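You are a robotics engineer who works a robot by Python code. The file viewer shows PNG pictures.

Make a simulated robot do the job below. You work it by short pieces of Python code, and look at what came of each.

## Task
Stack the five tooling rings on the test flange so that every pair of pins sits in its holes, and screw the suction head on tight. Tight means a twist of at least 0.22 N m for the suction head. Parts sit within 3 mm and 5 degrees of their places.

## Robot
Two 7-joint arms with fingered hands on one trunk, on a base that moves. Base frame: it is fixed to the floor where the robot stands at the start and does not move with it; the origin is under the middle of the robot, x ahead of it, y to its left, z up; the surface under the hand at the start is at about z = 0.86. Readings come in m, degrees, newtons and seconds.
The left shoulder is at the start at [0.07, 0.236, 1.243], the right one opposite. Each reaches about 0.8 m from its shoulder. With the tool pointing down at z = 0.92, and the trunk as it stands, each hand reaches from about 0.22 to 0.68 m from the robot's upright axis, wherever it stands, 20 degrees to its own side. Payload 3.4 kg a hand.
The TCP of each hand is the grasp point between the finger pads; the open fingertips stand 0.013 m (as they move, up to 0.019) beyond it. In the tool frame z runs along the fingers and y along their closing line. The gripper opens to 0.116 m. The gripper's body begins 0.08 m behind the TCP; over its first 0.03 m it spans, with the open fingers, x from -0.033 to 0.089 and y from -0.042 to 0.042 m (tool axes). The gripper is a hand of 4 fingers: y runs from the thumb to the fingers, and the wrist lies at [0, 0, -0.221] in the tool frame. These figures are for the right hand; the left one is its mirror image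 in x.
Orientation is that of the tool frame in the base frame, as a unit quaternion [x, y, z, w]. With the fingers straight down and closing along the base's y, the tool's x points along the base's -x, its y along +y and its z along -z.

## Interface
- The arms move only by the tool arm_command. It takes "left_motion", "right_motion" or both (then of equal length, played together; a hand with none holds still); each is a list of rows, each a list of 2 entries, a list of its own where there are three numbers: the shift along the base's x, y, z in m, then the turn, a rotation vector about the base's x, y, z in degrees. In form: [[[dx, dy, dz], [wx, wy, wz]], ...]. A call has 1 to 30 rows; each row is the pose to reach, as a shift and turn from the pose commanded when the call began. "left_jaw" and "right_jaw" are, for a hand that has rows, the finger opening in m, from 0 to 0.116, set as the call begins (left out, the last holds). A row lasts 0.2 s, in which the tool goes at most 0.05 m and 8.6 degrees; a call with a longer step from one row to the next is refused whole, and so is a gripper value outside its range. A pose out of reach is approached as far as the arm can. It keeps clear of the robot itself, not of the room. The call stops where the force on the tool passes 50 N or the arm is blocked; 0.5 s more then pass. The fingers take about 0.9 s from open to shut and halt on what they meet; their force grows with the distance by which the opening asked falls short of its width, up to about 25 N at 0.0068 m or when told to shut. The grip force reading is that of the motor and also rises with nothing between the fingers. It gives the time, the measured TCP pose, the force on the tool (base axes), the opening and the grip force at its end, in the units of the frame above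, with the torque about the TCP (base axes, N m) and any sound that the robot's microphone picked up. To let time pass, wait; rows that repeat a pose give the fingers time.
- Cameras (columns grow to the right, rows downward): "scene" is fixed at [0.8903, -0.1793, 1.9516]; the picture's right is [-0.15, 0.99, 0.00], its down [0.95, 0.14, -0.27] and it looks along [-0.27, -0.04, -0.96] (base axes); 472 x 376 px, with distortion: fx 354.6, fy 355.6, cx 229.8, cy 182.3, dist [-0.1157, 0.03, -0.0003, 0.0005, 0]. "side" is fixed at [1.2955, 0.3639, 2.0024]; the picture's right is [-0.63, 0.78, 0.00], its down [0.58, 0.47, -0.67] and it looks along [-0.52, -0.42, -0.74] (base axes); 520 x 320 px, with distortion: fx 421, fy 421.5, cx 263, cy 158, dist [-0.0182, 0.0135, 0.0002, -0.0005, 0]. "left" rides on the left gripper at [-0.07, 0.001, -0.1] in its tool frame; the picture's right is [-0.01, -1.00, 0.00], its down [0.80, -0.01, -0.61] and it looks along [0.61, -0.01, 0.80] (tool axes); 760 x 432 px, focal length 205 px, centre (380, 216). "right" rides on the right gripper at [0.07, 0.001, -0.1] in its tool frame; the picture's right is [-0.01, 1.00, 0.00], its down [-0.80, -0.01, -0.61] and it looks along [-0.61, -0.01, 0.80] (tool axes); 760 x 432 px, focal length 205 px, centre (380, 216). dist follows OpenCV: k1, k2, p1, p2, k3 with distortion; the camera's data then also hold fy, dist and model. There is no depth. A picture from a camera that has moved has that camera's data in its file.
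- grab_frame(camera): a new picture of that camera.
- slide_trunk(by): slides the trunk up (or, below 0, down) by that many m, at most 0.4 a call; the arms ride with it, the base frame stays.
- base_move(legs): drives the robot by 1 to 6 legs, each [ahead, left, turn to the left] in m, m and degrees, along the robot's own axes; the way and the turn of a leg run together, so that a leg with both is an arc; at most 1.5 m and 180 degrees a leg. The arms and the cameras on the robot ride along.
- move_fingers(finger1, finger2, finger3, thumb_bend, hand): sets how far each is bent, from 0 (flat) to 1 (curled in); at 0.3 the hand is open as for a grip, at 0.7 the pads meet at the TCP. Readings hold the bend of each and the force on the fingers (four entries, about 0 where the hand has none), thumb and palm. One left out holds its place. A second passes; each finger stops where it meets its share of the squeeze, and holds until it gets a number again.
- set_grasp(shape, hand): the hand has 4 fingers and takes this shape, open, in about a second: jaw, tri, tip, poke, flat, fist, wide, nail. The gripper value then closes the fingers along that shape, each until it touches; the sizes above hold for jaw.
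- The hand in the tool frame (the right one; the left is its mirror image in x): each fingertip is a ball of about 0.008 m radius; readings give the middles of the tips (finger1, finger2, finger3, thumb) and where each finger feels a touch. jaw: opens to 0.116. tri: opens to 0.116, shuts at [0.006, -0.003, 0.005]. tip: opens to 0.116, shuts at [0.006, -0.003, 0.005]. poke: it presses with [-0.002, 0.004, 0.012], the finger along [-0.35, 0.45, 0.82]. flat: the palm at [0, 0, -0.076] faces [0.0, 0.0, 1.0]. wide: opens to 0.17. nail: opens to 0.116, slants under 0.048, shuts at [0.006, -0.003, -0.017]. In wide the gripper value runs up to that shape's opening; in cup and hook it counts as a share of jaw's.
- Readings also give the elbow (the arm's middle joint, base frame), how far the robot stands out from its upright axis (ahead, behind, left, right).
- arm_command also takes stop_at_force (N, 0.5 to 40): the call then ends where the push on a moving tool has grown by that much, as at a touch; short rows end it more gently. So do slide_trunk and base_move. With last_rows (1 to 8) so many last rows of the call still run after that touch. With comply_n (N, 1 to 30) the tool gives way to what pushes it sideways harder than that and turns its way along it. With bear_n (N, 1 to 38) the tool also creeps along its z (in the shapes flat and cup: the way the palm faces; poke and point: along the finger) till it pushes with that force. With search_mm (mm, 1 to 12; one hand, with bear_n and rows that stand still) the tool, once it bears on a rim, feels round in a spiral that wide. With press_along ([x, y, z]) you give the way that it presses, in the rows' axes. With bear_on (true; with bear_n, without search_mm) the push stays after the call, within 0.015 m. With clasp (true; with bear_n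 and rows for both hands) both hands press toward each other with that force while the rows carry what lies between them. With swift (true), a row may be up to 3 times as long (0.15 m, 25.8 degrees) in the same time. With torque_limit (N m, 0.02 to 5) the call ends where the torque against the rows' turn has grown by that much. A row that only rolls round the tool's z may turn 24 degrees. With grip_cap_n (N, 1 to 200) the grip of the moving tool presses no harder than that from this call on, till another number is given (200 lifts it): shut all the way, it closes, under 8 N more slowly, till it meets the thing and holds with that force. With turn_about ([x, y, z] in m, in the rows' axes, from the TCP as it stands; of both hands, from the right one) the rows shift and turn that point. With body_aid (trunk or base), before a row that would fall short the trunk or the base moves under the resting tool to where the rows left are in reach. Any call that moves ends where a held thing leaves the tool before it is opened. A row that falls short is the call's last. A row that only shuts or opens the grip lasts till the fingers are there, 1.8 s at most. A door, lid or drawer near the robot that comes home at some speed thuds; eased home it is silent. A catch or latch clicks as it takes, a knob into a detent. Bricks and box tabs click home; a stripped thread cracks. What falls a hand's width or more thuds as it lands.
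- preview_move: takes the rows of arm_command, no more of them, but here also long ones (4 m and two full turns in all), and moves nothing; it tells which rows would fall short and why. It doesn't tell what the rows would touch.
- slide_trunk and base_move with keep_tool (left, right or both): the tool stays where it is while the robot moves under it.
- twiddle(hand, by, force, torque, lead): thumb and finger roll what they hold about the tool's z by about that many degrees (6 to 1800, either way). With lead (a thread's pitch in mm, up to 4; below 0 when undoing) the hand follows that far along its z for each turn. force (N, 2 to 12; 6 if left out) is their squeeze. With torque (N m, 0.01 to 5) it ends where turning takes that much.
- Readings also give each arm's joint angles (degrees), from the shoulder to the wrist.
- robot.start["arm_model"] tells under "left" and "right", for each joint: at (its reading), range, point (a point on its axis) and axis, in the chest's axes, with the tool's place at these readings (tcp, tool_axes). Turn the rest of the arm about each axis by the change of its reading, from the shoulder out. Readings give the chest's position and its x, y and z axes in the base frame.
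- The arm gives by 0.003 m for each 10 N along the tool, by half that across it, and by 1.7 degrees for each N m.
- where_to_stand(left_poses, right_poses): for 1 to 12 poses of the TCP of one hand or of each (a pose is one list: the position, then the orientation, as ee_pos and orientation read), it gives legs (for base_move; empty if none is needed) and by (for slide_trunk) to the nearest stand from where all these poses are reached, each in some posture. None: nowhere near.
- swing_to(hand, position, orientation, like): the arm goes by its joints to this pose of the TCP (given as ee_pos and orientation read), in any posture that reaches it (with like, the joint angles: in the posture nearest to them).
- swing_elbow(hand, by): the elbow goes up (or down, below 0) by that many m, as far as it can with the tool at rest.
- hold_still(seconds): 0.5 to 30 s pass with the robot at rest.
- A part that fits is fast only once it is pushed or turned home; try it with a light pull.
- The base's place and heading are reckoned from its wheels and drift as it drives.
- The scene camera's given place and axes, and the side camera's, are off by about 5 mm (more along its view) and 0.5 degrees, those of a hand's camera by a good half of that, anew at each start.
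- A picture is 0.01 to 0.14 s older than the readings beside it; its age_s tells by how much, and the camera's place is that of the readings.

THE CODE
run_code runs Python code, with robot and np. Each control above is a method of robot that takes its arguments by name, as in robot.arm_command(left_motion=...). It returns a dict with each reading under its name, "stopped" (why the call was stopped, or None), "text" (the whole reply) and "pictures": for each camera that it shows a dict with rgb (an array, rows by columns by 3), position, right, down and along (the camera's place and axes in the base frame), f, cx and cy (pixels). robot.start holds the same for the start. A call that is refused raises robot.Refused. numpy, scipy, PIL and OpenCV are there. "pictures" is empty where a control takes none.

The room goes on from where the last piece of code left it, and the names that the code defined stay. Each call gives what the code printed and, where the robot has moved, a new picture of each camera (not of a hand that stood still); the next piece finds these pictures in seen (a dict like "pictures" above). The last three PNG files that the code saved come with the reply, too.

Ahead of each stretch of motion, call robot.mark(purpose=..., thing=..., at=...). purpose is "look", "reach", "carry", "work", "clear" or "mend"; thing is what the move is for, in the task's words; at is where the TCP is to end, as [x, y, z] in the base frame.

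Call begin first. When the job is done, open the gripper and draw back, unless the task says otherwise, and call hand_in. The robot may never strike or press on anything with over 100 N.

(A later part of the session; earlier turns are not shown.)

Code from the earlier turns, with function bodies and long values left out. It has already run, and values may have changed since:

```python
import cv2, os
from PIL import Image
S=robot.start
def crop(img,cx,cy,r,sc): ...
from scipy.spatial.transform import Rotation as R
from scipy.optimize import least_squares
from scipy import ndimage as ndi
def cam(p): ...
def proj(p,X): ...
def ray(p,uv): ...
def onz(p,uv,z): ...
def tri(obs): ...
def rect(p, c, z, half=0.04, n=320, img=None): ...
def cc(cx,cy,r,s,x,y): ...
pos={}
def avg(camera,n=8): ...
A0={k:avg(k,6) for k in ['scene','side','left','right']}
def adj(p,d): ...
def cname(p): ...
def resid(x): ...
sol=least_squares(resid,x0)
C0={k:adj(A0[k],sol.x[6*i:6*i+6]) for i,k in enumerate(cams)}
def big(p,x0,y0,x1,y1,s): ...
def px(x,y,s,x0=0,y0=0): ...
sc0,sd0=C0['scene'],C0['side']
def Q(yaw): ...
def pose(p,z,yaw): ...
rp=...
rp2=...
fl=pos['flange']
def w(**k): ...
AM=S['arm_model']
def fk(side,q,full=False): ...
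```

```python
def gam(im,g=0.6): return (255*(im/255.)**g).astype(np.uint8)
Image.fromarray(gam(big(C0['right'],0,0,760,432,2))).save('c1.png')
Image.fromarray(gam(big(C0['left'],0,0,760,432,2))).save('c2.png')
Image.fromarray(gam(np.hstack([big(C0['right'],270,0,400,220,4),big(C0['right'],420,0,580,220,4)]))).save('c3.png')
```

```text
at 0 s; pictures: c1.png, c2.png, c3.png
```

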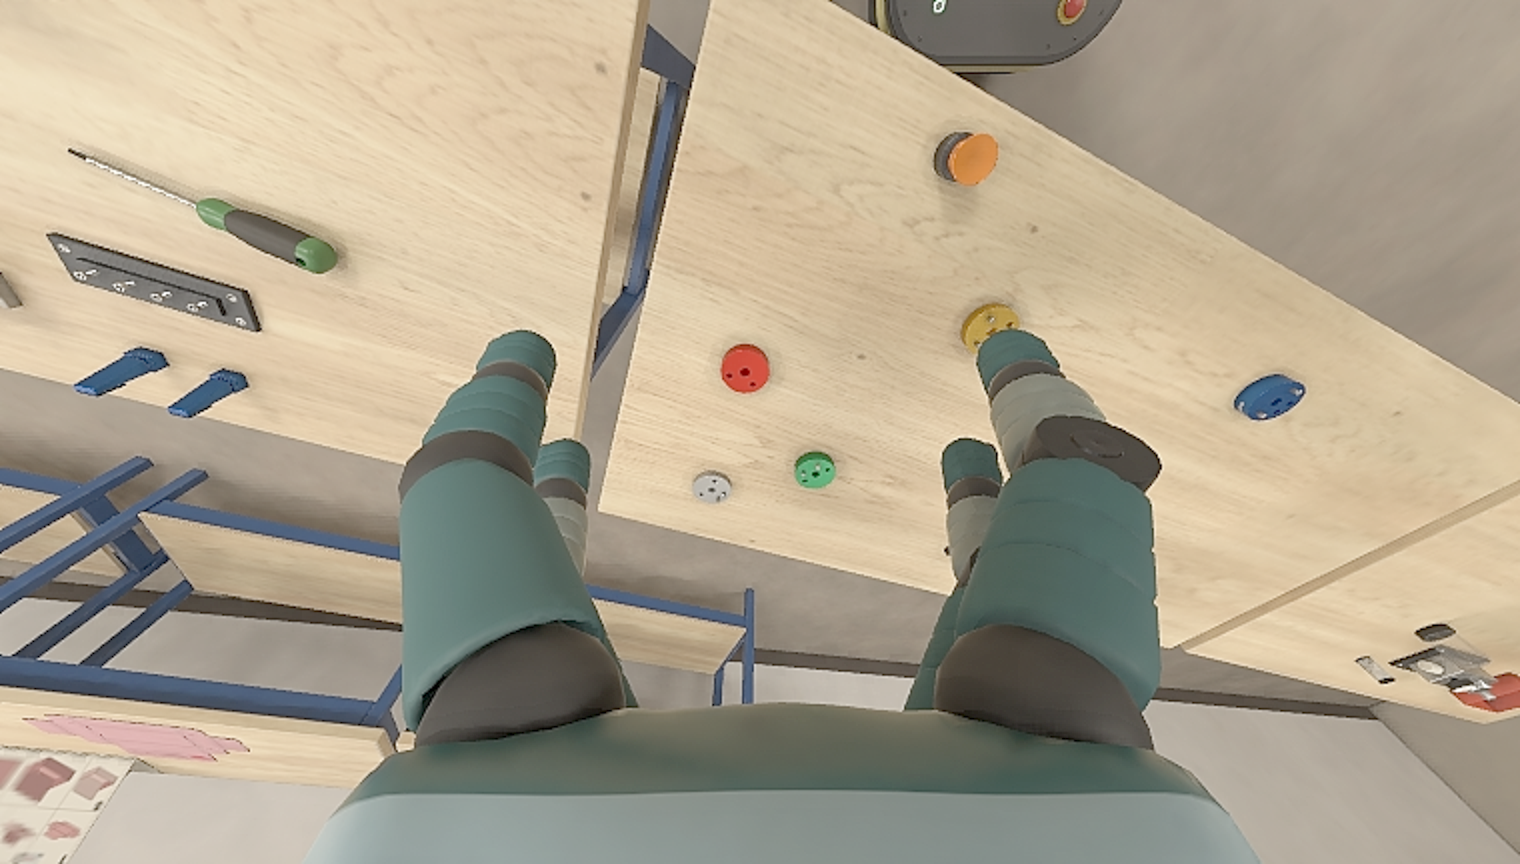

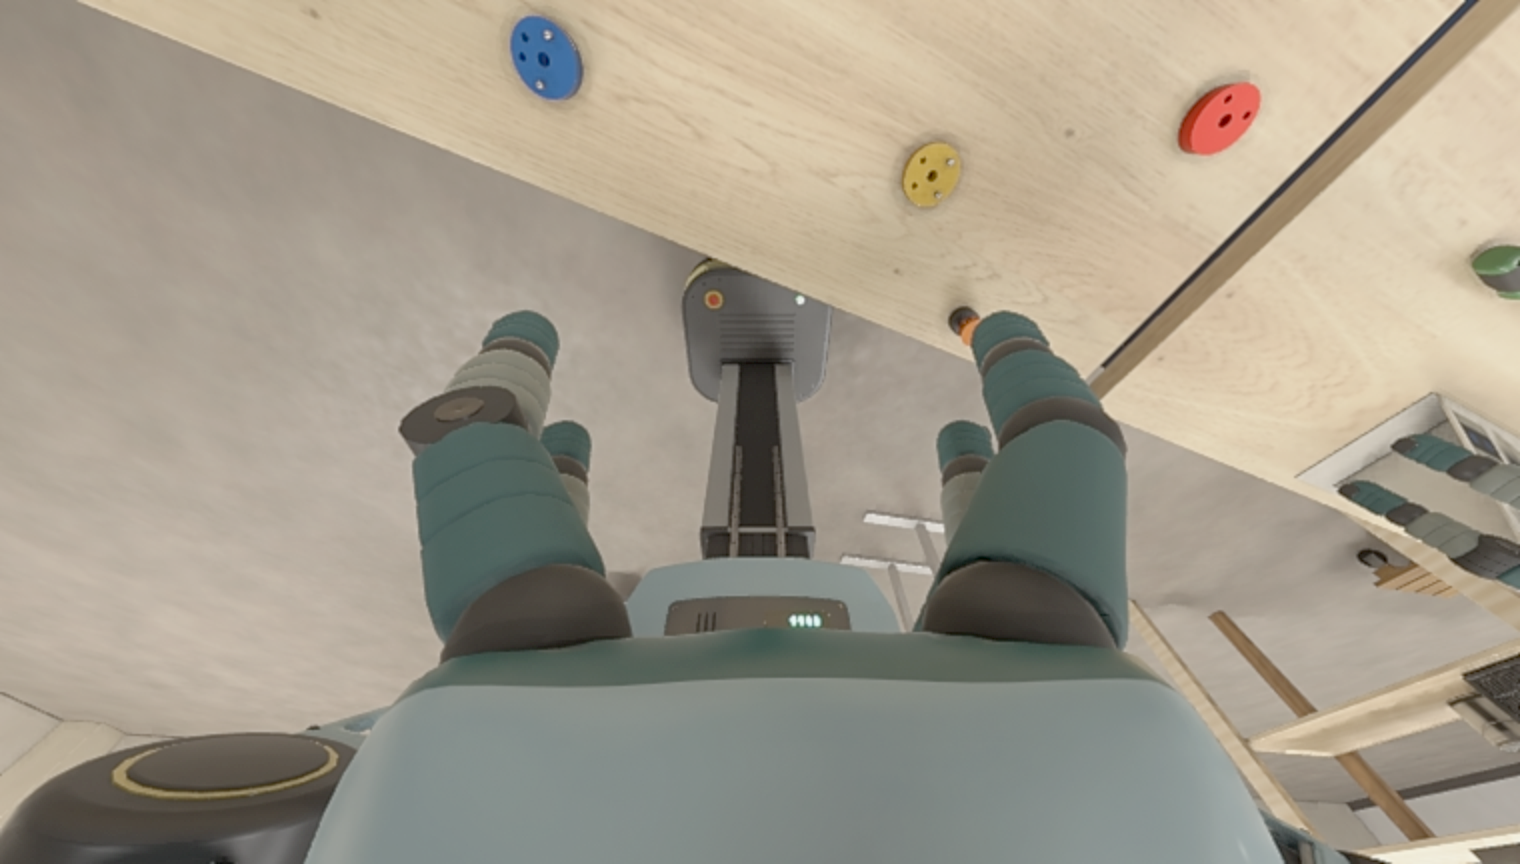

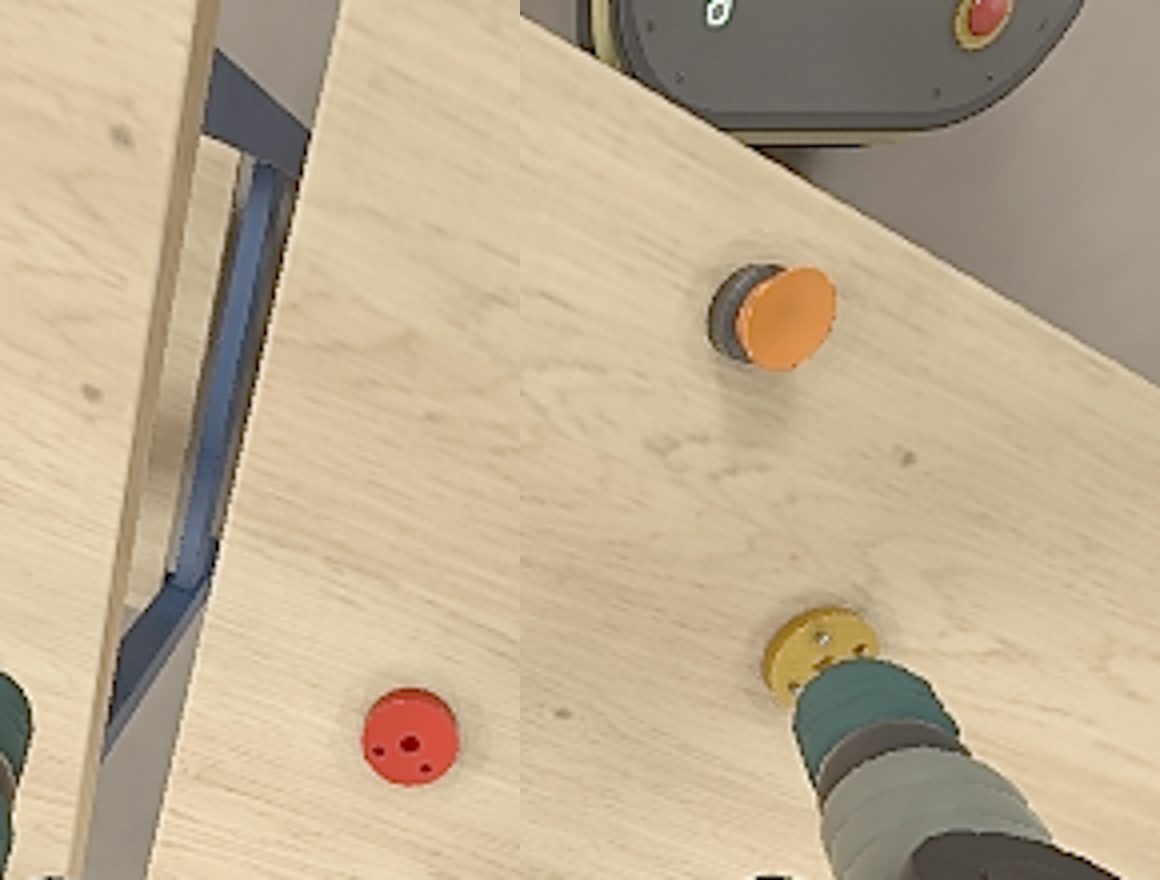

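```python
TH=np.radians(-21.0); nU=np.array([np.cos(TH),np.sin(TH)]); nV=np.array([-np.sin(TH),np.cos(TH)])
def uv2xy(u,v): return u*nU+v*nV
print('feet behind',onz(sd0,(308,60),0.02).round(2),onz(sd0,(360,95),0.02).round(2))
# base outline from cameras
for uv in [(560,0),(545,22),(522,32),(485,32)]: print('base R cam',onz(C0['right'],uv,0.25).round(3))
for uv in [(343,145),(350,134),(342,165),(348,195),(415,165),(410,195)]: print('base L cam',onz(C0['left'],uv,0.25).round(3))
for uv in [(250,100),(256,82),(268,74),(329,100),(329,130)]: print('base scene',onz(sc0,uv,0.25).round(3))
rng=np.array(AM['right']['range'])
def ik(t,Rt,q0,wel=0.02):
    mid=rng.mean(1);half=(rng[:,1]-rng[:,0])/2
    def f(q):
        a,B=fk('right',q)
        return np.concatenate([(a-t)*1000,R.from_matrix(B@Rt.T).as_rotvec()*200,0.6*((q-mid)/half)**5,0.002*(q-q0)])
    s=least_squares(f,np.clip(q0,rng[:,0]+1e-3,rng[:,1]-1e-3),bounds=(rng[:,0],rng[:,1]),max_nfev=80)
    return s.x,np.linalg.norm(s.fun[:6])
def chest(p,z,yaw,st,dz=0):
    x,y,h=st; Rh=R.from_euler('z',-h,degrees=True)
    return Rh.apply([p[0]-x,p[1]-y,z-1.2437-dz]), (Rh*R.from_quat(Q(yaw))).as_matrix()
qs=np.array(AM['right']['at'])
for h,u0,vA,vB in [(30,0.105,-0.10,0.215),(40,0.115,-0.13,0.18)]:
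    stA=(*uv2xy(u0,vA),h); stB=(*uv2xy(u0,vB),h)
    print('stands',np.round(stA,3),np.round(stB,3))
    for dz in (0,-0.06):
        q,e=ik(*chest(pos['white'],0.88,-21,stA,dz),qs); print(' white',dz,q.round(0),round(e,2))
    for n,z in [('flange',0.95),('flange',1.08),('blue',0.88),('green',0.88),('yellow',0.88),('red',0.88),('head',0.89)]:
        q,e=ik(*chest(pos[n],z,-21,stB,0),qs); print(' ',n,z,q.round(0),round(e,2))
```

```text
feet behind [-1.16 -1.11  0.02] [-1.03 -0.57  0.02]
base R cam [0.133 0.203 0.25 ]
base R cam [0.191 0.176 0.25 ]
base R cam [0.219 0.101 0.25 ]
base R cam [ 0.219 -0.042  0.25 ]
base L cam [0.163 0.196 0.25 ]
base L cam [0.222 0.152 0.25 ]
base L cam [0.046 0.214 0.25 ]
base L cam [-0.159  0.198  0.25 ]
base L cam [ 0.047 -0.215  0.25 ]
base L cam [-0.159 -0.204  0.25 ]
base scene [-0.03  -0.213  0.25 ]
base scene [-0.144 -0.195  0.25 ]
base scene [-0.204 -0.136  0.25 ]
base scene [-0.098  0.21   0.25 ]
base scene [0.078 0.221 0.25 ]
stands [ 0.062 -0.131 30.   ] [ 0.175  0.163 30.   ]
 white 0 [ 50.  66. -52.  32. -98.  77. 103.] 0.0
 white -0.06 [ 52.  73. -50.  42. -99.  84. 107.] 0.0
  flange 0.95 [  58.   64.  -55.   63. -104.   89.  137.] 0.01
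  flange 1.08 [-43. 128.  18.  64. -51.  77. 131.] 0.0
  blue 0.88 [-58. 147.  20. 113. -53.  30. 172.] 54.24
  green 0.88 [  0. 102. -63.  59. -36.  50.  82.] 0.0
  yellow 0.88 [-12. 133. -76. 136. -30.  -4.  90.] 0.0
  red 0.88 [ -7. 107. -99.  64.  23.  45.  32.] 0.0
  head 0.89 [ -26.  119. -106.  129.  -84.  -40.  124.] 0.0
stands [ 0.061 -0.163 40.   ] [ 0.172  0.127 40.   ]
 white 0 [  4.  84. -26.  49. -80.  69. 110.] 0.0
 white -0.06 [ -8.  98. -28.  56. -61.  67. 109.] 0.0
  flange 0.95 [ 39.  78. -42.  73. -98.  85. 142.] 0.0
  flange 1.08 [-22. 121.  -4.  74. -53.  75. 135.] 0.0
  blue 0.88 [-53. 147.   9. 117. -45.  24. 172.] 52.02
  green 0.88 [  6. 109. -88.  67. -11.  42.  70.] 0.0
  yellow 0.88 [ -4. 132. -93. 139. -43.  -9. 102.] 0.0
  red 0.88 [ -26.  102. -107.   69.   57.   53.   13.] 0.0
  head 0.89 [ -33.  107. -111.  130.  -78.  -54.  121.] 0.0
at 0 s; pictures: none, as the robot has not moved
```

```python
rot={'white':107,'blue':94.5,'green':-56,'yellow':76,'red':0,'head':0}
YP=135
def ik_many(t,Rt):
    out=[]
    rs=np.random.RandomState(0)
    seeds=[qs,np.array([30,60,-40,70,-90,70,0]),np.array([-20,60,0,110,-70,60,0]),np.array([0,80,-70,70,-30,60,0]),np.array([-30,60,-60,120,-60,30,0])]
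    for s0 in seeds:
        q,e=ik(t,Rt,s0.astype(float))
        if e<0.5:
            m=np.min(np.minimum(q-rng[:,0],rng[:,1]-q)[[0,1,2,4,5,6]]); out.append((m,q))
    return max(out,key=lambda a:a[0]) if out else None
for h in (30,40):
    th=np.radians(h+21); off=np.array([0.067*np.cos(th)+0.235*np.sin(th),0.067*np.sin(th)-0.235*np.cos(th)])
    u0=0.115
    stA=(*uv2xy(u0,-0.17-off[1]),h); stB=(*uv2xy(u0,0.155-off[1]),h)
    print('stands',np.round(stA,3),np.round(stB,3),'shoulder u',u0+off[0])
    for n,z,yaw,st in [('white',0.88,YP-107,stA),('flange',0.95,YP,stB),('flange',1.07,YP,stB)]+[(n,0.88,YP-rot[n],stB) for n in ['blue','green','yellow','red','head']]:
        t,Rt=chest(pos[n],z,yaw,st); o=ik_many(t,Rt)
        print(' ',n,z,yaw,None if o is None else (round(o[0]),o[1].round(0),fk('right',o[1],True)[2][3].round(2)))
```

```text
stands [ 0.081 -0.11  30.   ] [ 0.197  0.193 30.   ] shoulder u 0.3397937671427273
  white 0.88 28 (38, array([ 39.,  71., -44.,  39., -97.,  77.,  55.]), array([ 0.15, -0.49, -0.07]))
  flange 0.95 135 (31, array([ 63.,  74., -68.,  72., -96.,  84., -18.]), array([ 0.16, -0.49, -0.04]))
  flange 1.07 135 (27, array([-35., 120.,  15.,  73., -59.,  77., -23.]), array([ 0.17, -0.47,  0.1 ]))
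  blue 0.88 40.5 (28, array([  44.,   59.,  -70.,  127., -121.,   87.,  144.]), array([ 0.19, -0.46, -0.11]))
  green 0.88 191 (40, array([  38.,  101.,  -94.,   56.,  -45.,   54., -132.]), array([ 0.05, -0.51,  0.02]))
  yellow 0.88 59 (15, array([ -1., 132., -90., 133., -29.,  -1.,   1.]), array([ 0.07, -0.46,  0.16]))
  red 0.88 135 (41, array([ -12.,  101., -105.,   55.,   34.,   52., -131.]), array([ 0.06, -0.51,  0.03]))
  head 0.88 135 (35, array([ -31.,  112., -107.,  122.,  -86.,  -46.,  -30.]), array([ 0.1 , -0.5 ,  0.07]))
stands [ 0.066 -0.148 40.   ] [ 0.183  0.155 40.   ] shoulder u 0.3530178757342626
  white 0.88 28 (49, array([ 24.,  87., -55.,  48., -70.,  66.,  58.]), array([ 0.1 , -0.51, -0.03]))
  flange 0.95 135 (35, array([ 43.,  86., -52.,  76., -91.,  80., -15.]), array([ 0.11, -0.51, -0.02]))
  flange 1.07 135 (35, array([-10., 111.,  -5.,  77., -66.,  80., -19.]), array([ 0.11, -0.49,  0.09]))
  blue 0.88 40.5 (25, array([  28.,   64.,  -54.,  129., -122.,   88.,  147.]), array([ 0.15, -0.47, -0.12]))
  green 0.88 191 (36, array([  44.,  109., -111.,   61.,  -32.,   48., -136.]), array([ 0.01, -0.5 ,  0.04]))
  yellow 0.88 59 (17, array([-16., 130., -92., 135., -75., -18.,  54.]), array([ 0.11, -0.46,  0.15]))
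  red 0.88 135 (29, array([ -30.,   95., -110.,   59.,   63.,   59., -143.]), array([ 0.06, -0.51,  0.  ]))
  head 0.88 135 (32, array([ -34.,  101., -112.,  122.,  -80.,  -56.,  -31.]), array([ 0.07, -0.51,  0.03]))
at 0 s; pictures: none, as the robot has not moved
```

```python
def leg(cur,goal):
    d=np.array(goal[:2])-np.array(cur[:2]); dth=goal[2]-cur[2]
    a=np.radians(cur[2]+dth/2); k=np.sinc(np.radians(dth/2)/np.pi)
    v=np.array([[np.cos(a),np.sin(a)],[-np.sin(a),np.cos(a)]])@d/k
    return [float(v[0]),float(v[1]),float(dth)]
def show(r,keys=('t','right_ee_pos','right_orientation','right_force','right_wrist_torque','right_width','right_grip_force','right_finger forces','right_fingertips','right_joint angles')):
    print('stopped:',r.get('stopped'))
    for k in keys:
        if k in r: print(' ',k,r[k])
robot.mark(purpose='reach',thing='white tooling ring',at=[0.743,-0.522,0.881])
L=leg(S['robot x, y, heading'],(0.074,-0.13,35)); print(L)
r=robot.base_move(legs=[L]); print(r['text']); last=r
```

```text
[0.0341503731581634, -0.1497515122896249, 35.0]
t: 2.2
left_ee_pos: [0.4658, 0.1419, 1.2884]
left_orientation: [-0.302, 0.953, 0.0, 0.0]
left_force: [1.0, 1.0, 0.5]
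left_wrist_torque: [-0.02, 0.02, 0.02]
left_width: 0.1157
left_grip_force: 0.2
left_shape: jaw
left_bend: [0.3, 0.3, 0.3, 0.3]
left_finger forces: [0.0, 0.0, 0.0, 0.0, 0.0, 0.1]
left_fingertips: [[-0.0196, 0.0663, 0.0048], [0.0187, 0.0666, 0.0046], [0.0186, -0.066, 0.0051], [-0.0191, -0.0658, 0.0051]]
left_joint angles: [117.6, 2.6, -79.0, 55.7, -72.3, 114.6, -30.3]
left_elbow: [0.2031, 0.228, 1.3752]
right_ee_pos: [0.6406, -0.2827, 1.2135]
right_orientation: [-0.301, 0.953, 0.0, -0.001]
right_force: [0.2, 0.3, -0.2]
right_wrist_torque: [0.01, 0.01, 0.01]
right_width: 0.1159
right_grip_force: 0.1
right_shape: jaw
right_bend: [0.3, 0.3, 0.3, 0.3]
right_finger forces: [0.1, 0.0, 0.0, 0.1, 0.0, 0.1]
right_fingertips: [[0.0189, 0.0655, 0.0052], [-0.0189, 0.0664, 0.0055], [-0.0184, -0.0656, 0.0056], [0.0191, -0.0661, 0.005]]
right_joint angles: [10.9, 122.2, -0.1, 100.0, -56.6, 95.4, 98.4]
right_elbow: [0.4016, -0.471, 1.3903]
trunk travel left (down, up): [-0.75, 0.19]
robot x, y, heading: [0.0769, -0.1295, 35.0]
stands out: [0.569, 0.263, 0.293, 0.536]
chest position: [0.0773, -0.1288, 1.2434]
chest axes: [[0.8183, 0.5748, -0.0016], [-0.5748, 0.8183, 0.0006], [0.0016, 0.0004, 1.0]]
at 2 s; pictures: scene, right, left, side
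```

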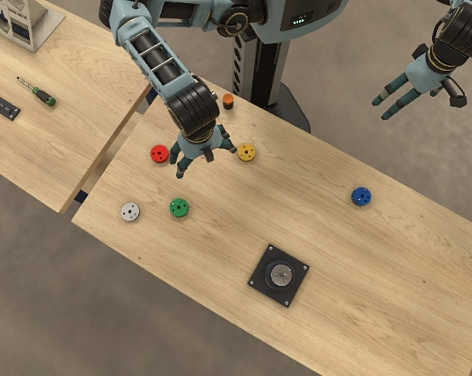

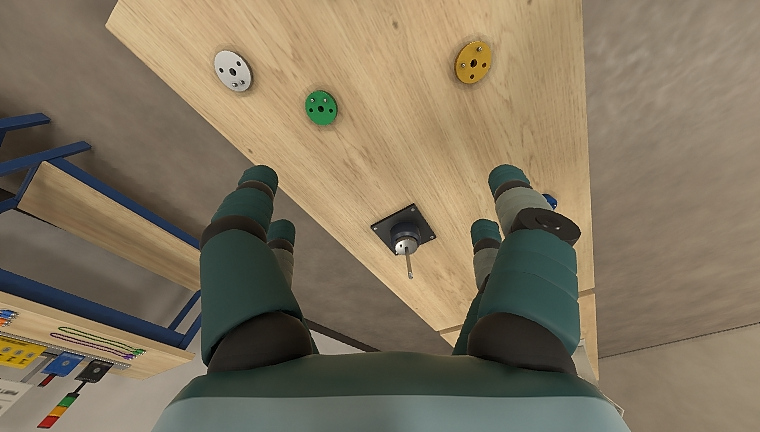

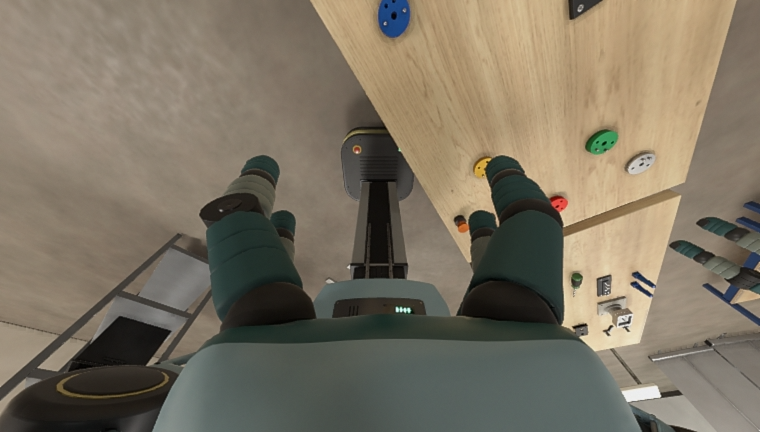

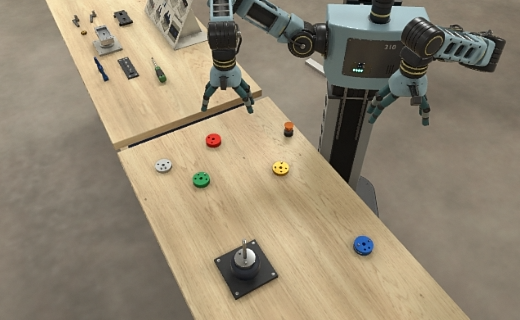

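```python
A1={k:avg(k,5) for k in ['right','left']}
HIST=[dict(tag='start',p=A0['right'],r=S),dict(tag='A',p=A1['right'],r=r)]
def tool(r): return np.array(r['right_ee_pos']),R.from_quat(r['right_orientation'])
for hh in HIST:
    t,Rt=tool(hh['r']); Rm,c=cam(hh['p']); print(Rt.inv().apply(c-t).round(4),(Rm@Rt.as_matrix()).round(4).tolist())
def yaw_of(Rt):
    x=Rt.apply([-1,0,0]); return np.degrees(np.arctan2(x[1],x[0]))
def path(p0,R0,way,yaw1=None,R1=None,vmax=0.042,wmax=8.0,turn=(0,1),nmin=3,dyaw=None):
    """smooth rows from pose (p0,R0) through way points; the turn is spread over the share 'turn' of the way"""
    from scipy.interpolate import PchipInterpolator
    P=np.array([p0]+list(way),float)
    d=np.r_[0,np.cumsum(np.linalg.norm(np.diff(P,axis=0),axis=1)+1e-9)]; Ltot=d[-1]
    f=PchipInterpolator(d/Ltot,P,axis=0)
    if R1 is None: R1=R.from_quat(Q(yaw1)) if yaw1 is not None else R0
    w=(R1*R0.inv()).as_rotvec()
    ss=np.linspace(0,1,401); pts=f(ss)
    a=np.clip((ss-turn[0])/(turn[1]-turn[0]),0,1); a=0.5*a+0.5*(3*a*a-2*a**3)
    cost=np.maximum(np.linalg.norm(np.diff(pts,axis=0),axis=1)/vmax,np.diff(a)*np.degrees(np.linalg.norm(w))/wmax)
    c=np.r_[0,np.cumsum(cost+1e-9)]; T=c[-1]
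    n=max(nmin,int(np.ceil(T+2)))
    wt=np.ones(n); 
    if n>=5: wt[0]=0.45;wt[-1]=0.35;wt[-2]=0.75
    else: wt[-1]=0.6
    s=np.interp(np.cumsum(wt)/wt.sum()*T,c,ss); ai=np.interp(s,ss,a)
    return [[[float(v) for v in f(si)-P[0]],[float(v) for v in np.degrees(w*aj)]] for si,aj in zip(s,ai)]
rows=[]
for k in ['right','left']:
    rows.append(np.hstack([rect(A1[k],pos[n],pos[n][2],0.04,280) for n in ['white','green','red','yellow','blue','flange']]))
Image.fromarray(np.vstack(rows)).save('c1.png')
Image.fromarray(big(A1['right'],360,195,450,290,9)).save('c2.png')
p0,R0=tool(r)
rw=path(p0,R0,[[0.735,-0.50,1.03],[0.743,-0.522,0.95],[0.743,-0.522,0.88]],yaw1=28)
print(len(rw)); print(robot.preview_move(right_motion=rw)['text'])
```

```text
[ 0.0697  0.0019 -0.1016] [[-0.0118, 0.9999, -0.0009], [-0.7957, -0.0099, -0.6056], [-0.6056, -0.0064, 0.7957]]
[ 0.0712  0.0018 -0.1011] [[-0.0091, 1.0, 0.0007], [-0.7939, -0.0068, -0.6081], [-0.608, -0.0061, 0.7939]]
14
every row is in reach
right fingertips at the last pose, as now bent (base frame): [[0.694, -0.472, 0.876], [0.727, -0.454, 0.876], [0.789, -0.571, 0.876], [0.756, -0.589, 0.875]]
at 2 s; pictures: scene, side, c1.png, c2.png
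```

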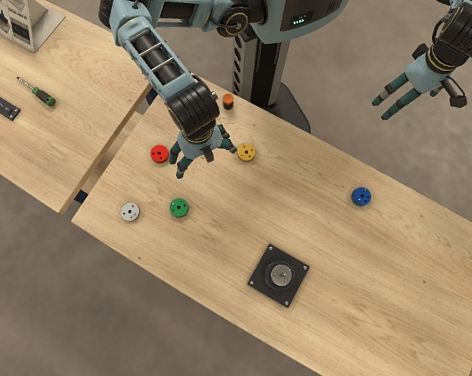

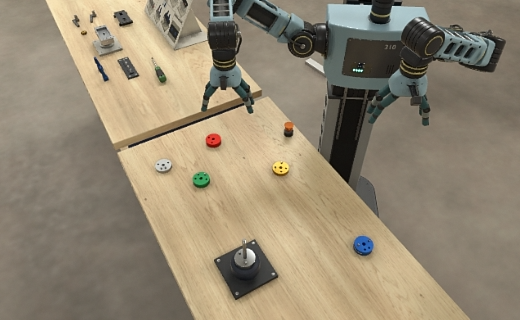

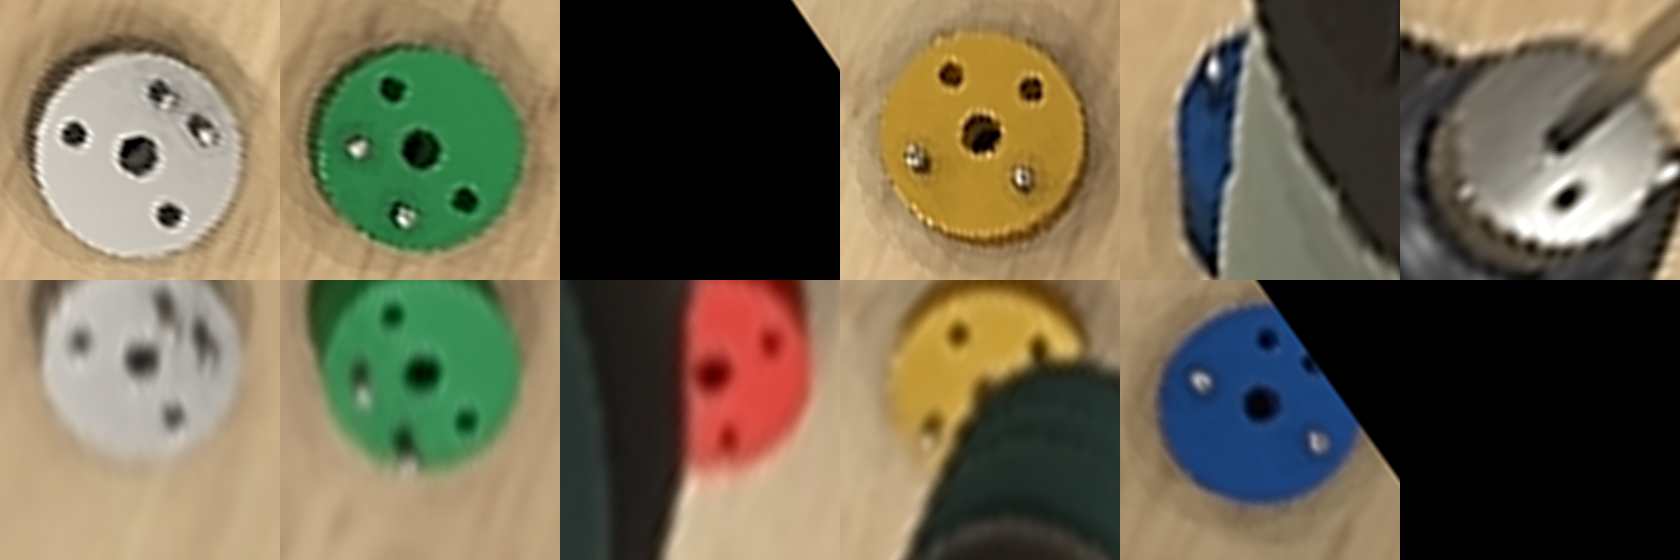

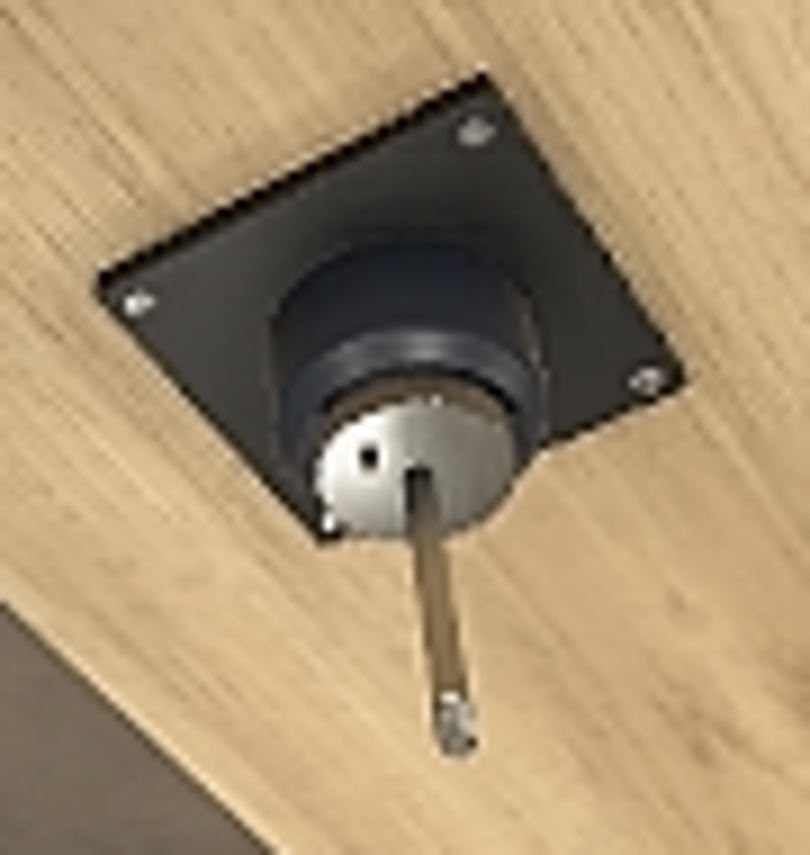

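```python
def snap(tag,r,n=4):
    p=avg('right',n); HIST.append(dict(tag=tag,p=p,r=r)); 
    t,Rt=tool(r); Rm,c=cam(p); print('cam in tool',Rt.inv().apply(c-t).round(4),(Rm@Rt.as_matrix()).round(4).tolist(),'yaw',round(yaw_of(Rt),2))
    return p
robot.mark(purpose='reach',thing='white tooling ring',at=[0.743,-0.527,0.881])
p0,R0=tool(r)
rw=path(p0,R0,[[0.725,-0.485,1.03],[0.743,-0.527,0.93]],yaw1=28)
r=robot.arm_command(right_motion=rw,right_jaw=0.08); show(r)
pw=snap('white_pre',r)
Image.fromarray(rect(pw,[0.743,-0.527],0.873,0.05,800)).save('c1.png')
```

```text
stopped: None
  t 5.9
  right_ee_pos [0.7413, -0.5276, 0.9306]
  right_orientation [-0.244, 0.97, 0.001, 0.002]
  right_force [-0.2, -0.3, -0.5]
  right_wrist_torque [-0.03, -0.01, 0.01]
  right_width 0.0804
  right_grip_force 0.1
  right_finger forces [0.0, 0.1, 0.0, 0.0, 0.0, 0.0]
  right_fingertips [[0.0189, 0.048, 0.005], [-0.0191, 0.0476, 0.005], [-0.0193, -0.0479, 0.0049], [0.019, -0.0479, 0.0041]]
  right_joint angles [18.3, 91.6, -40.7, 56.8, -75.9, 72.0, 60.6]
cam in tool [ 0.0706  0.0018 -0.1018] [[-0.0118, 0.9999, 0.0019], [-0.7949, -0.0082, -0.6066], [-0.6066, -0.0087, 0.795]] yaw 28.24
at 6 s; pictures: scene, right, side, c1.png
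```

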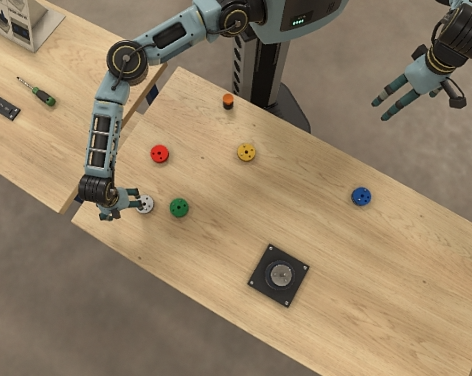

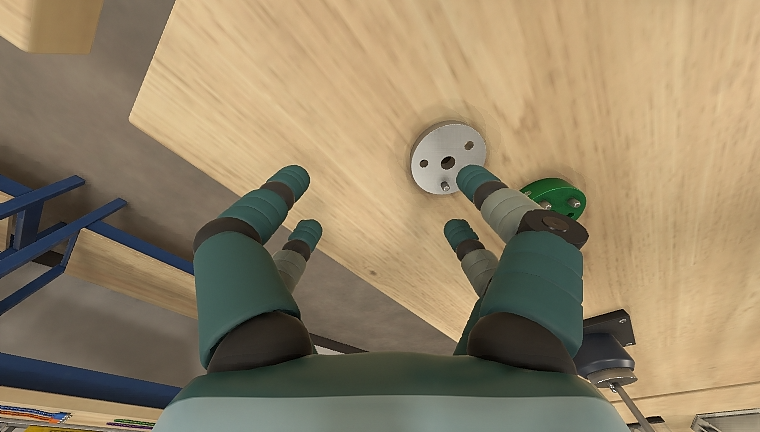

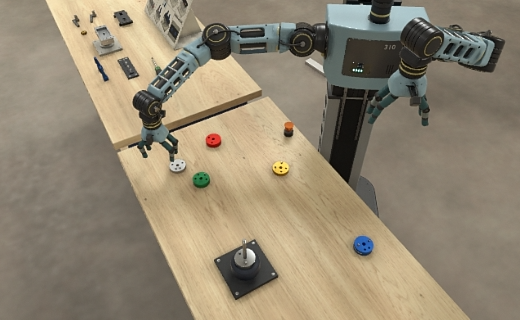

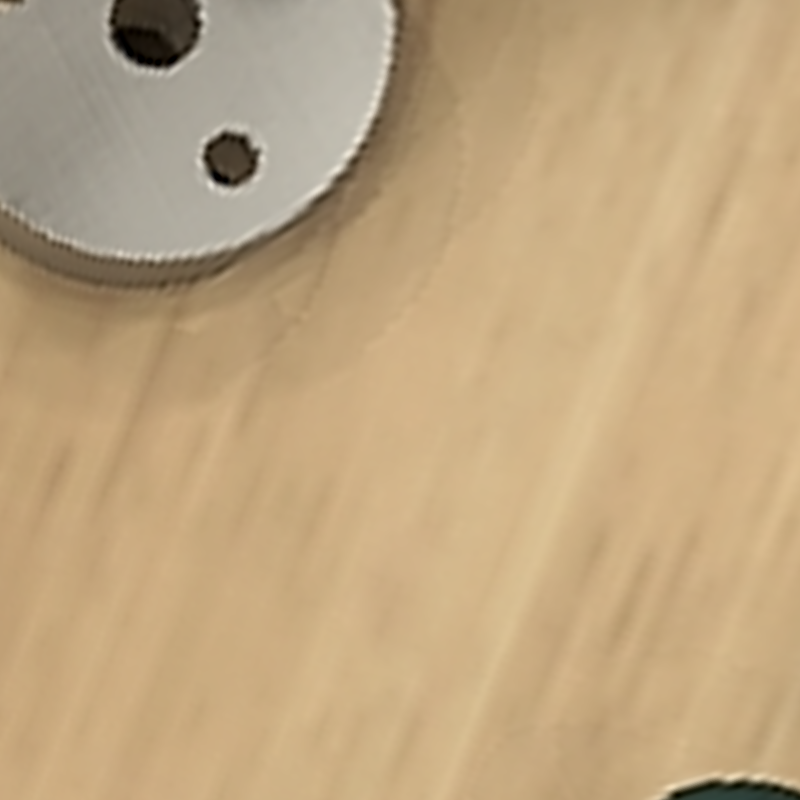

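```python
print(r['text'])
sc1=adj(avg('scene',4),sol.x[0:6]); sd1=adj(avg('side',4),sol.x[6:12])
pos0=dict(pos)
rows=[]
wp=np.array([0.743-0.031,-0.527+0.047,0.873])
for p in [sc1,sd1]:
    rows.append(np.hstack([rect(p,wp if n=='white' else pos[n],pos[n][2],0.04,240) for n in ['white','green','red','yellow','blue','flange','head']]))
Image.fromarray(np.vstack(rows)).save('c1.png')
Image.fromarray(rect(pw,wp,0.873,0.04,800)).save('c2.png')
Image.fromarray(big(pw,400,110,500,210,9)).save('c3.png')
```

```text
t: 5.9
left_ee_pos: [0.4668, 0.1394, 1.288]
left_orientation: [-0.302, 0.953, 0.001, -0.001]
left_force: [0.1, 0.8, 0.7]
left_wrist_torque: [0.0, -0.03, 0.01]
left_width: 0.1157
left_grip_force: 0.0
left_shape: jaw
left_bend: [0.3, 0.3, 0.3, 0.3]
left_finger forces: [0.0, 0.0, 0.0, 0.0, 0.0, 0.1]
left_fingertips: [[-0.0196, 0.0663, 0.0048], [0.0187, 0.0666, 0.0046], [0.0186, -0.066, 0.0051], [-0.0191, -0.0658, 0.0051]]
left_joint angles: [117.6, 2.6, -79.1, 55.7, -72.3, 114.6, -30.4]
left_elbow: [0.2027, 0.2283, 1.3761]
right_ee_pos: [0.7413, -0.5276, 0.9306]
right_orientation: [-0.244, 0.97, 0.001, 0.002]
right_force: [-0.2, -0.3, -0.5]
right_wrist_torque: [-0.03, -0.01, 0.01]
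right_width: 0.0804
right_grip_force: 0.1
right_shape: jaw
right_bend: [0.43, 0.43, 0.43, 0.42]
right_finger forces: [0.0, 0.1, 0.0, 0.0, 0.0, 0.0]
right_fingertips: [[0.0189, 0.048, 0.005], [-0.0191, 0.0476, 0.005], [-0.0193, -0.0479, 0.0049], [0.019, -0.0479, 0.0041]]
right_joint angles: [18.3, 91.6, -40.7, 56.8, -75.9, 72.0, 60.6]
right_elbow: [0.4484, -0.4922, 1.2411]
right joints allow a turn about the tool's z of: [110.0, -230.0]
trunk travel left (down, up): [-0.75, 0.19]
robot x, y, heading: [0.0769, -0.1295, 35.0]
stands out: [0.57, 0.263, 0.291, 0.779]
chest position: [0.0799, -0.1308, 1.2434]
chest axes: [[0.8184, 0.5746, -0.0022], [-0.5746, 0.8184, 0.0022], [0.003, -0.0005, 1.0]]
at 6 s; pictures: c1.png, c2.png, c3.png
```

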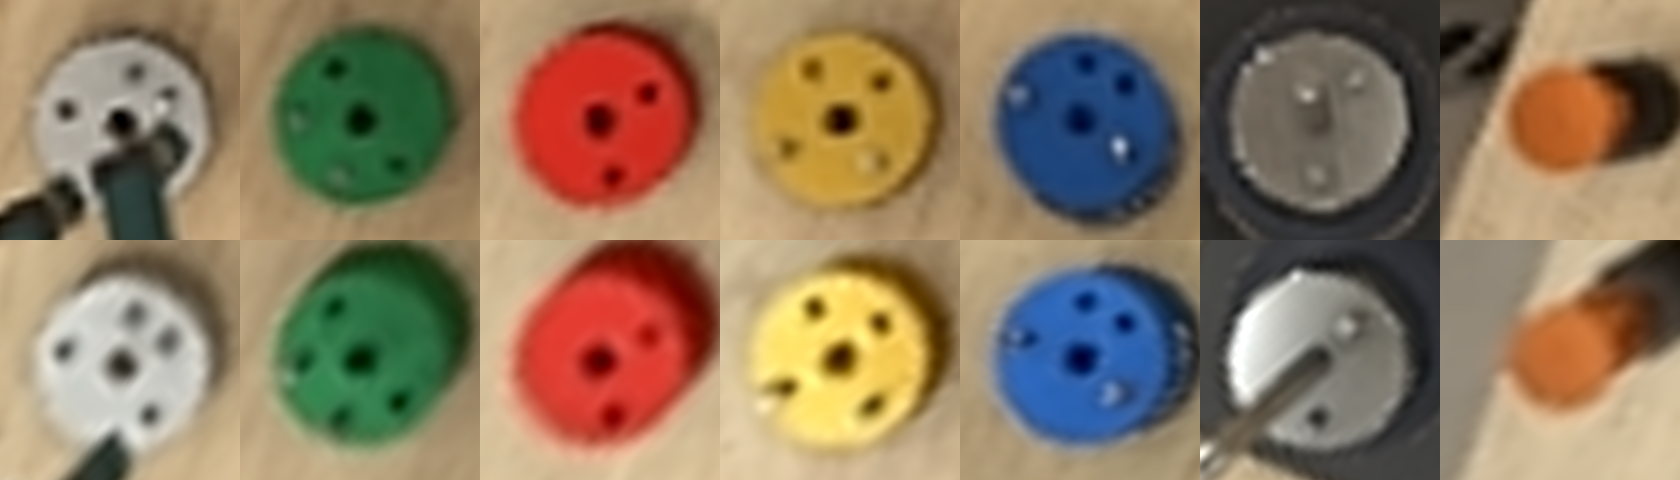

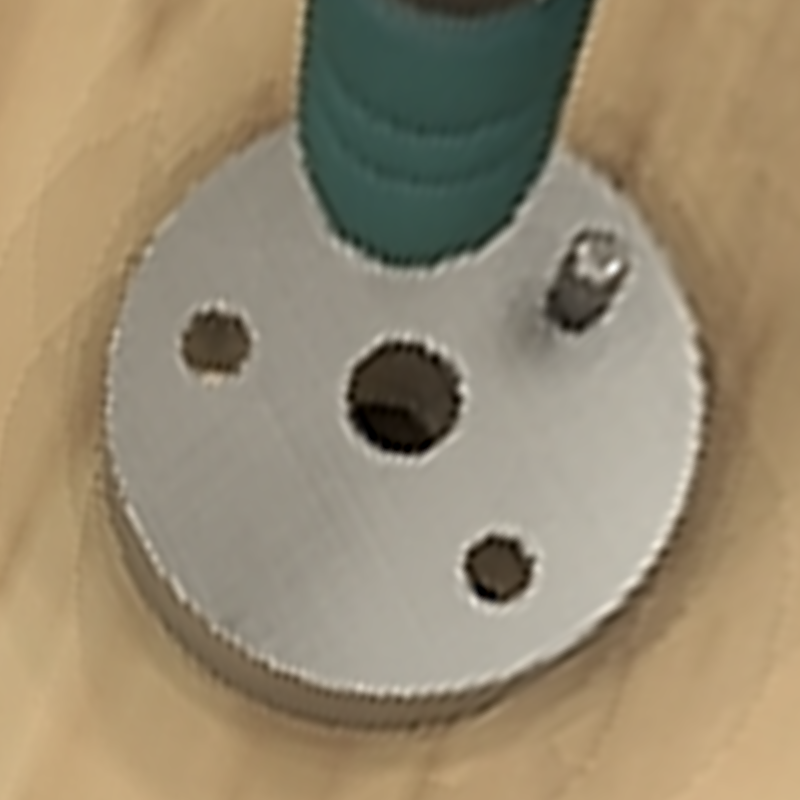

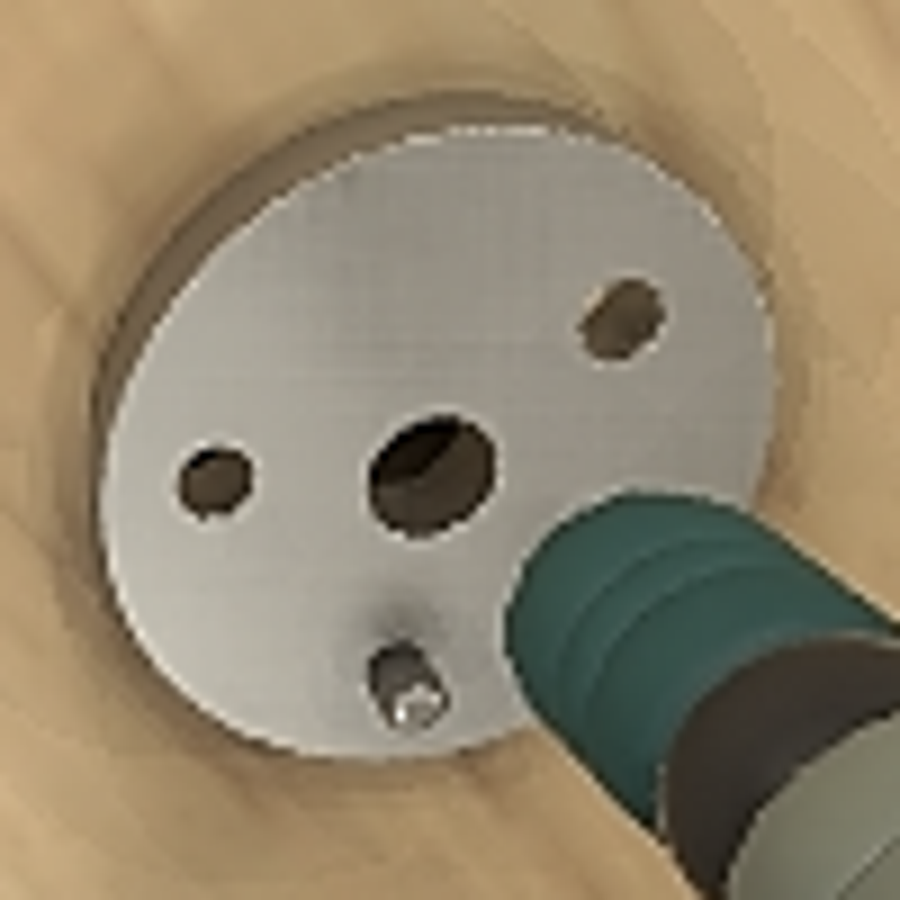

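```python
def samp(p,X):
    uv=proj(p,X); im=p['rgb'].astype(float)
    return np.stack([ndi.map_coordinates(im[...,c],[uv[...,1],uv[...,0]],order=3,mode='nearest',prefilter=True) for c in range(3)],-1),uv
def circ(p,c,z,r0,dr,dark=True,angs=None,it=3,fixr=False,mode=None):
    """circle on the plane z: centre, radius, rms, edge points"""
    c=np.array(c[:2],float); rr=r0
    angs=np.radians(np.arange(0,360,10) if angs is None else np.asarray(angs))
    for k in range(it):
        rs=rr+np.linspace(-dr,dr,41)
        X=np.stack([c[0]+np.cos(angs)[:,None]*rs,c[1]+np.sin(angs)[:,None]*rs,np.full((len(angs),41),z)],-1)
        v,uv=samp(p,X)
        g=np.gradient(v,axis=1)
        sgn=g.sum(-1) if dark else np.linalg.norm(g,axis=-1)
        if mode=='bright': sgn=-g.sum(-1)
        sgn=ndi.gaussian_filter1d(sgn,1.5,axis=1)
        i=np.clip(sgn.argmax(1),1,39); ar=np.arange(len(angs))
        a,b,cc_=sgn[ar,i-1],sgn[ar,i],sgn[ar,i+1]; off=np.clip(0.5*(a-cc_)/(a-2*b+cc_-1e-9),-1,1)
        re=rs[i]+off*(rs[1]-rs[0]); E=c+np.stack([np.cos(angs),np.sin(angs)],-1)*re[:,None]
        s=least_squares(lambda x:(np.linalg.norm(E-x[:2],axis=1)-(r0 if fixr else x[2]))*1000,[c[0],c[1],rr],loss='cauchy',f_scale=0.2)
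        c=s.x[:2]; rr=r0 if fixr else s.x[2]
        if k==0: dr*=0.7
    return np.array([c[0],c[1],z]),rr,np.median(np.abs(s.fun)),E
def pol(c,rad,a): return np.array([c[0]+rad*np.cos(np.radians(a)),c[1]+rad*np.sin(np.radians(a)),c[2]])
def ang(a,c): return np.degrees(np.arctan2(a[1]-c[1],a[0]-c[0]))
SEP={'white':135,'blue':45,'green':165,'yellow':75,'red':105}
def ringfit(p,c,z,mid,sep,v=True,holes=(0,1),dr=0.003):
    C,rc,e,_=circ(p,c,z,0.0056,dr+0.001)
    H=[];out=dict(C=C,rc=rc)
    for j in holes:
        h,rh,eh,_=circ(p,pol(C,0.0195,mid+(j-.5)*sep),z,0.0034,dr); H.append(h)
        out['h%d'%j]=h
        if v: print('   hole',j,'ang %.2f rad %.2f r %.2f e %.2f'%(ang(h,C),1000*np.linalg.norm(h-C),rh*1000,eh))
    ms=[((ang(out['h%d'%j],C)-(j-.5)*sep-mid+180)%360-180) for j in holes]
    out['mid']=mid+np.mean(ms); out['rad']=np.mean([np.linalg.norm(h-C) for h in H])
    if v: print('  centre',C.round(4),'r %.2f e %.2f'%(rc*1000,e),'mid %.2f'%out['mid'],'rad %.2f'%(out['rad']*1000))
    return out
fw=ringfit(pw,wp,0.873,230.5,135)
print(circ(pw,fw['C'],0.873,0.0297,0.0015,dark=False,angs=list(range(-30,45,5))+list(range(130,180,5)))[:3])
print(circ(pw,fw['C'],0.873,0.0297,0.0015,mode='bright',angs=list(range(-200,45,5)))[:3])
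print('A white'); fa=ringfit(A1['right'],[0.7428,-0.527],0.873,230.5,135)
print('A green'); fg=ringfit(A1['right'],[0.707,-0.3735],0.879,32.7,165)
print('A yellow'); fy=ringfit(A1['right'],[0.4945,-0.187],0.8735,81,75)
# fingertips as the camera should see them
def overlay(p,r,box,s):
    im=big(p,*box,s).copy(); t,Rt=tool(r)
    for tip in r['right_fingertips']:
        X=t+Rt.apply(tip); c=cam(p)[1]; d=(X-c)/np.linalg.norm(X-c)
        a=np.cross(d,[0,0,1]);a/=np.linalg.norm(a);b=np.cross(d,a)
        for th in np.linspace(0,2*np.pi,40):
            u,v=proj(p,X+0.008*(np.cos(th)*a+np.sin(th)*b))
            cv2.circle(im,(int((u-box[0]+.5)*s),int((v-box[1]+.5)*s)),1,(255,0,0),-1)
    return im
Image.fromarray(gam(overlay(pw,r,(250,145,520,275),6))).save('c1.png')
Image.fromarray(gam(overlay(A0['right'],S,(220,145,550,275),5))).save('c2.png')
```

```text
hole 0 ang 163.82 rad 19.59 r 3.37 e 0.13
   hole 1 ang -61.09 rad 19.53 r 3.37 e 0.06
  centre [ 0.7124 -0.4798  0.873 ] r 5.68 e 0.07 mid 231.37 rad 19.56
(array([ 0.71234463, -0.47995431,  0.873     ]), np.float64(0.029781912723469), np.float64(0.07228111489424038))
(array([ 0.71233832, -0.47994186,  0.873     ]), np.float64(0.029758844496378573), np.float64(0.09973843565098603))
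A white
   hole 0 ang 161.72 rad 19.34 r 3.32 e 0.11
   hole 1 ang -62.91 rad 19.31 r 3.26 e 0.17
  centre [ 0.743  -0.5269  0.873 ] r 5.42 e 0.18 mid 229.41 rad 19.32
A green
   hole 0 ang -49.55 rad 19.23 r 3.52 e 0.15
   hole 1 ang 115.36 rad 19.03 r 3.46 e 0.18
  centre [ 0.7074 -0.3736  0.879 ] r 5.46 e 0.09 mid 32.91 rad 19.13
A yellow
   hole 0 ang 41.99 rad 19.13 r 3.29 e 0.09
   hole 1 ang 116.61 rad 18.97 r 3.40 e 0.10
  centre [ 0.4944 -0.1871  0.8735] r 5.53 e 0.17 mid 79.30 rad 19.05
at 6 s; pictures: c1.png, c2.png
```

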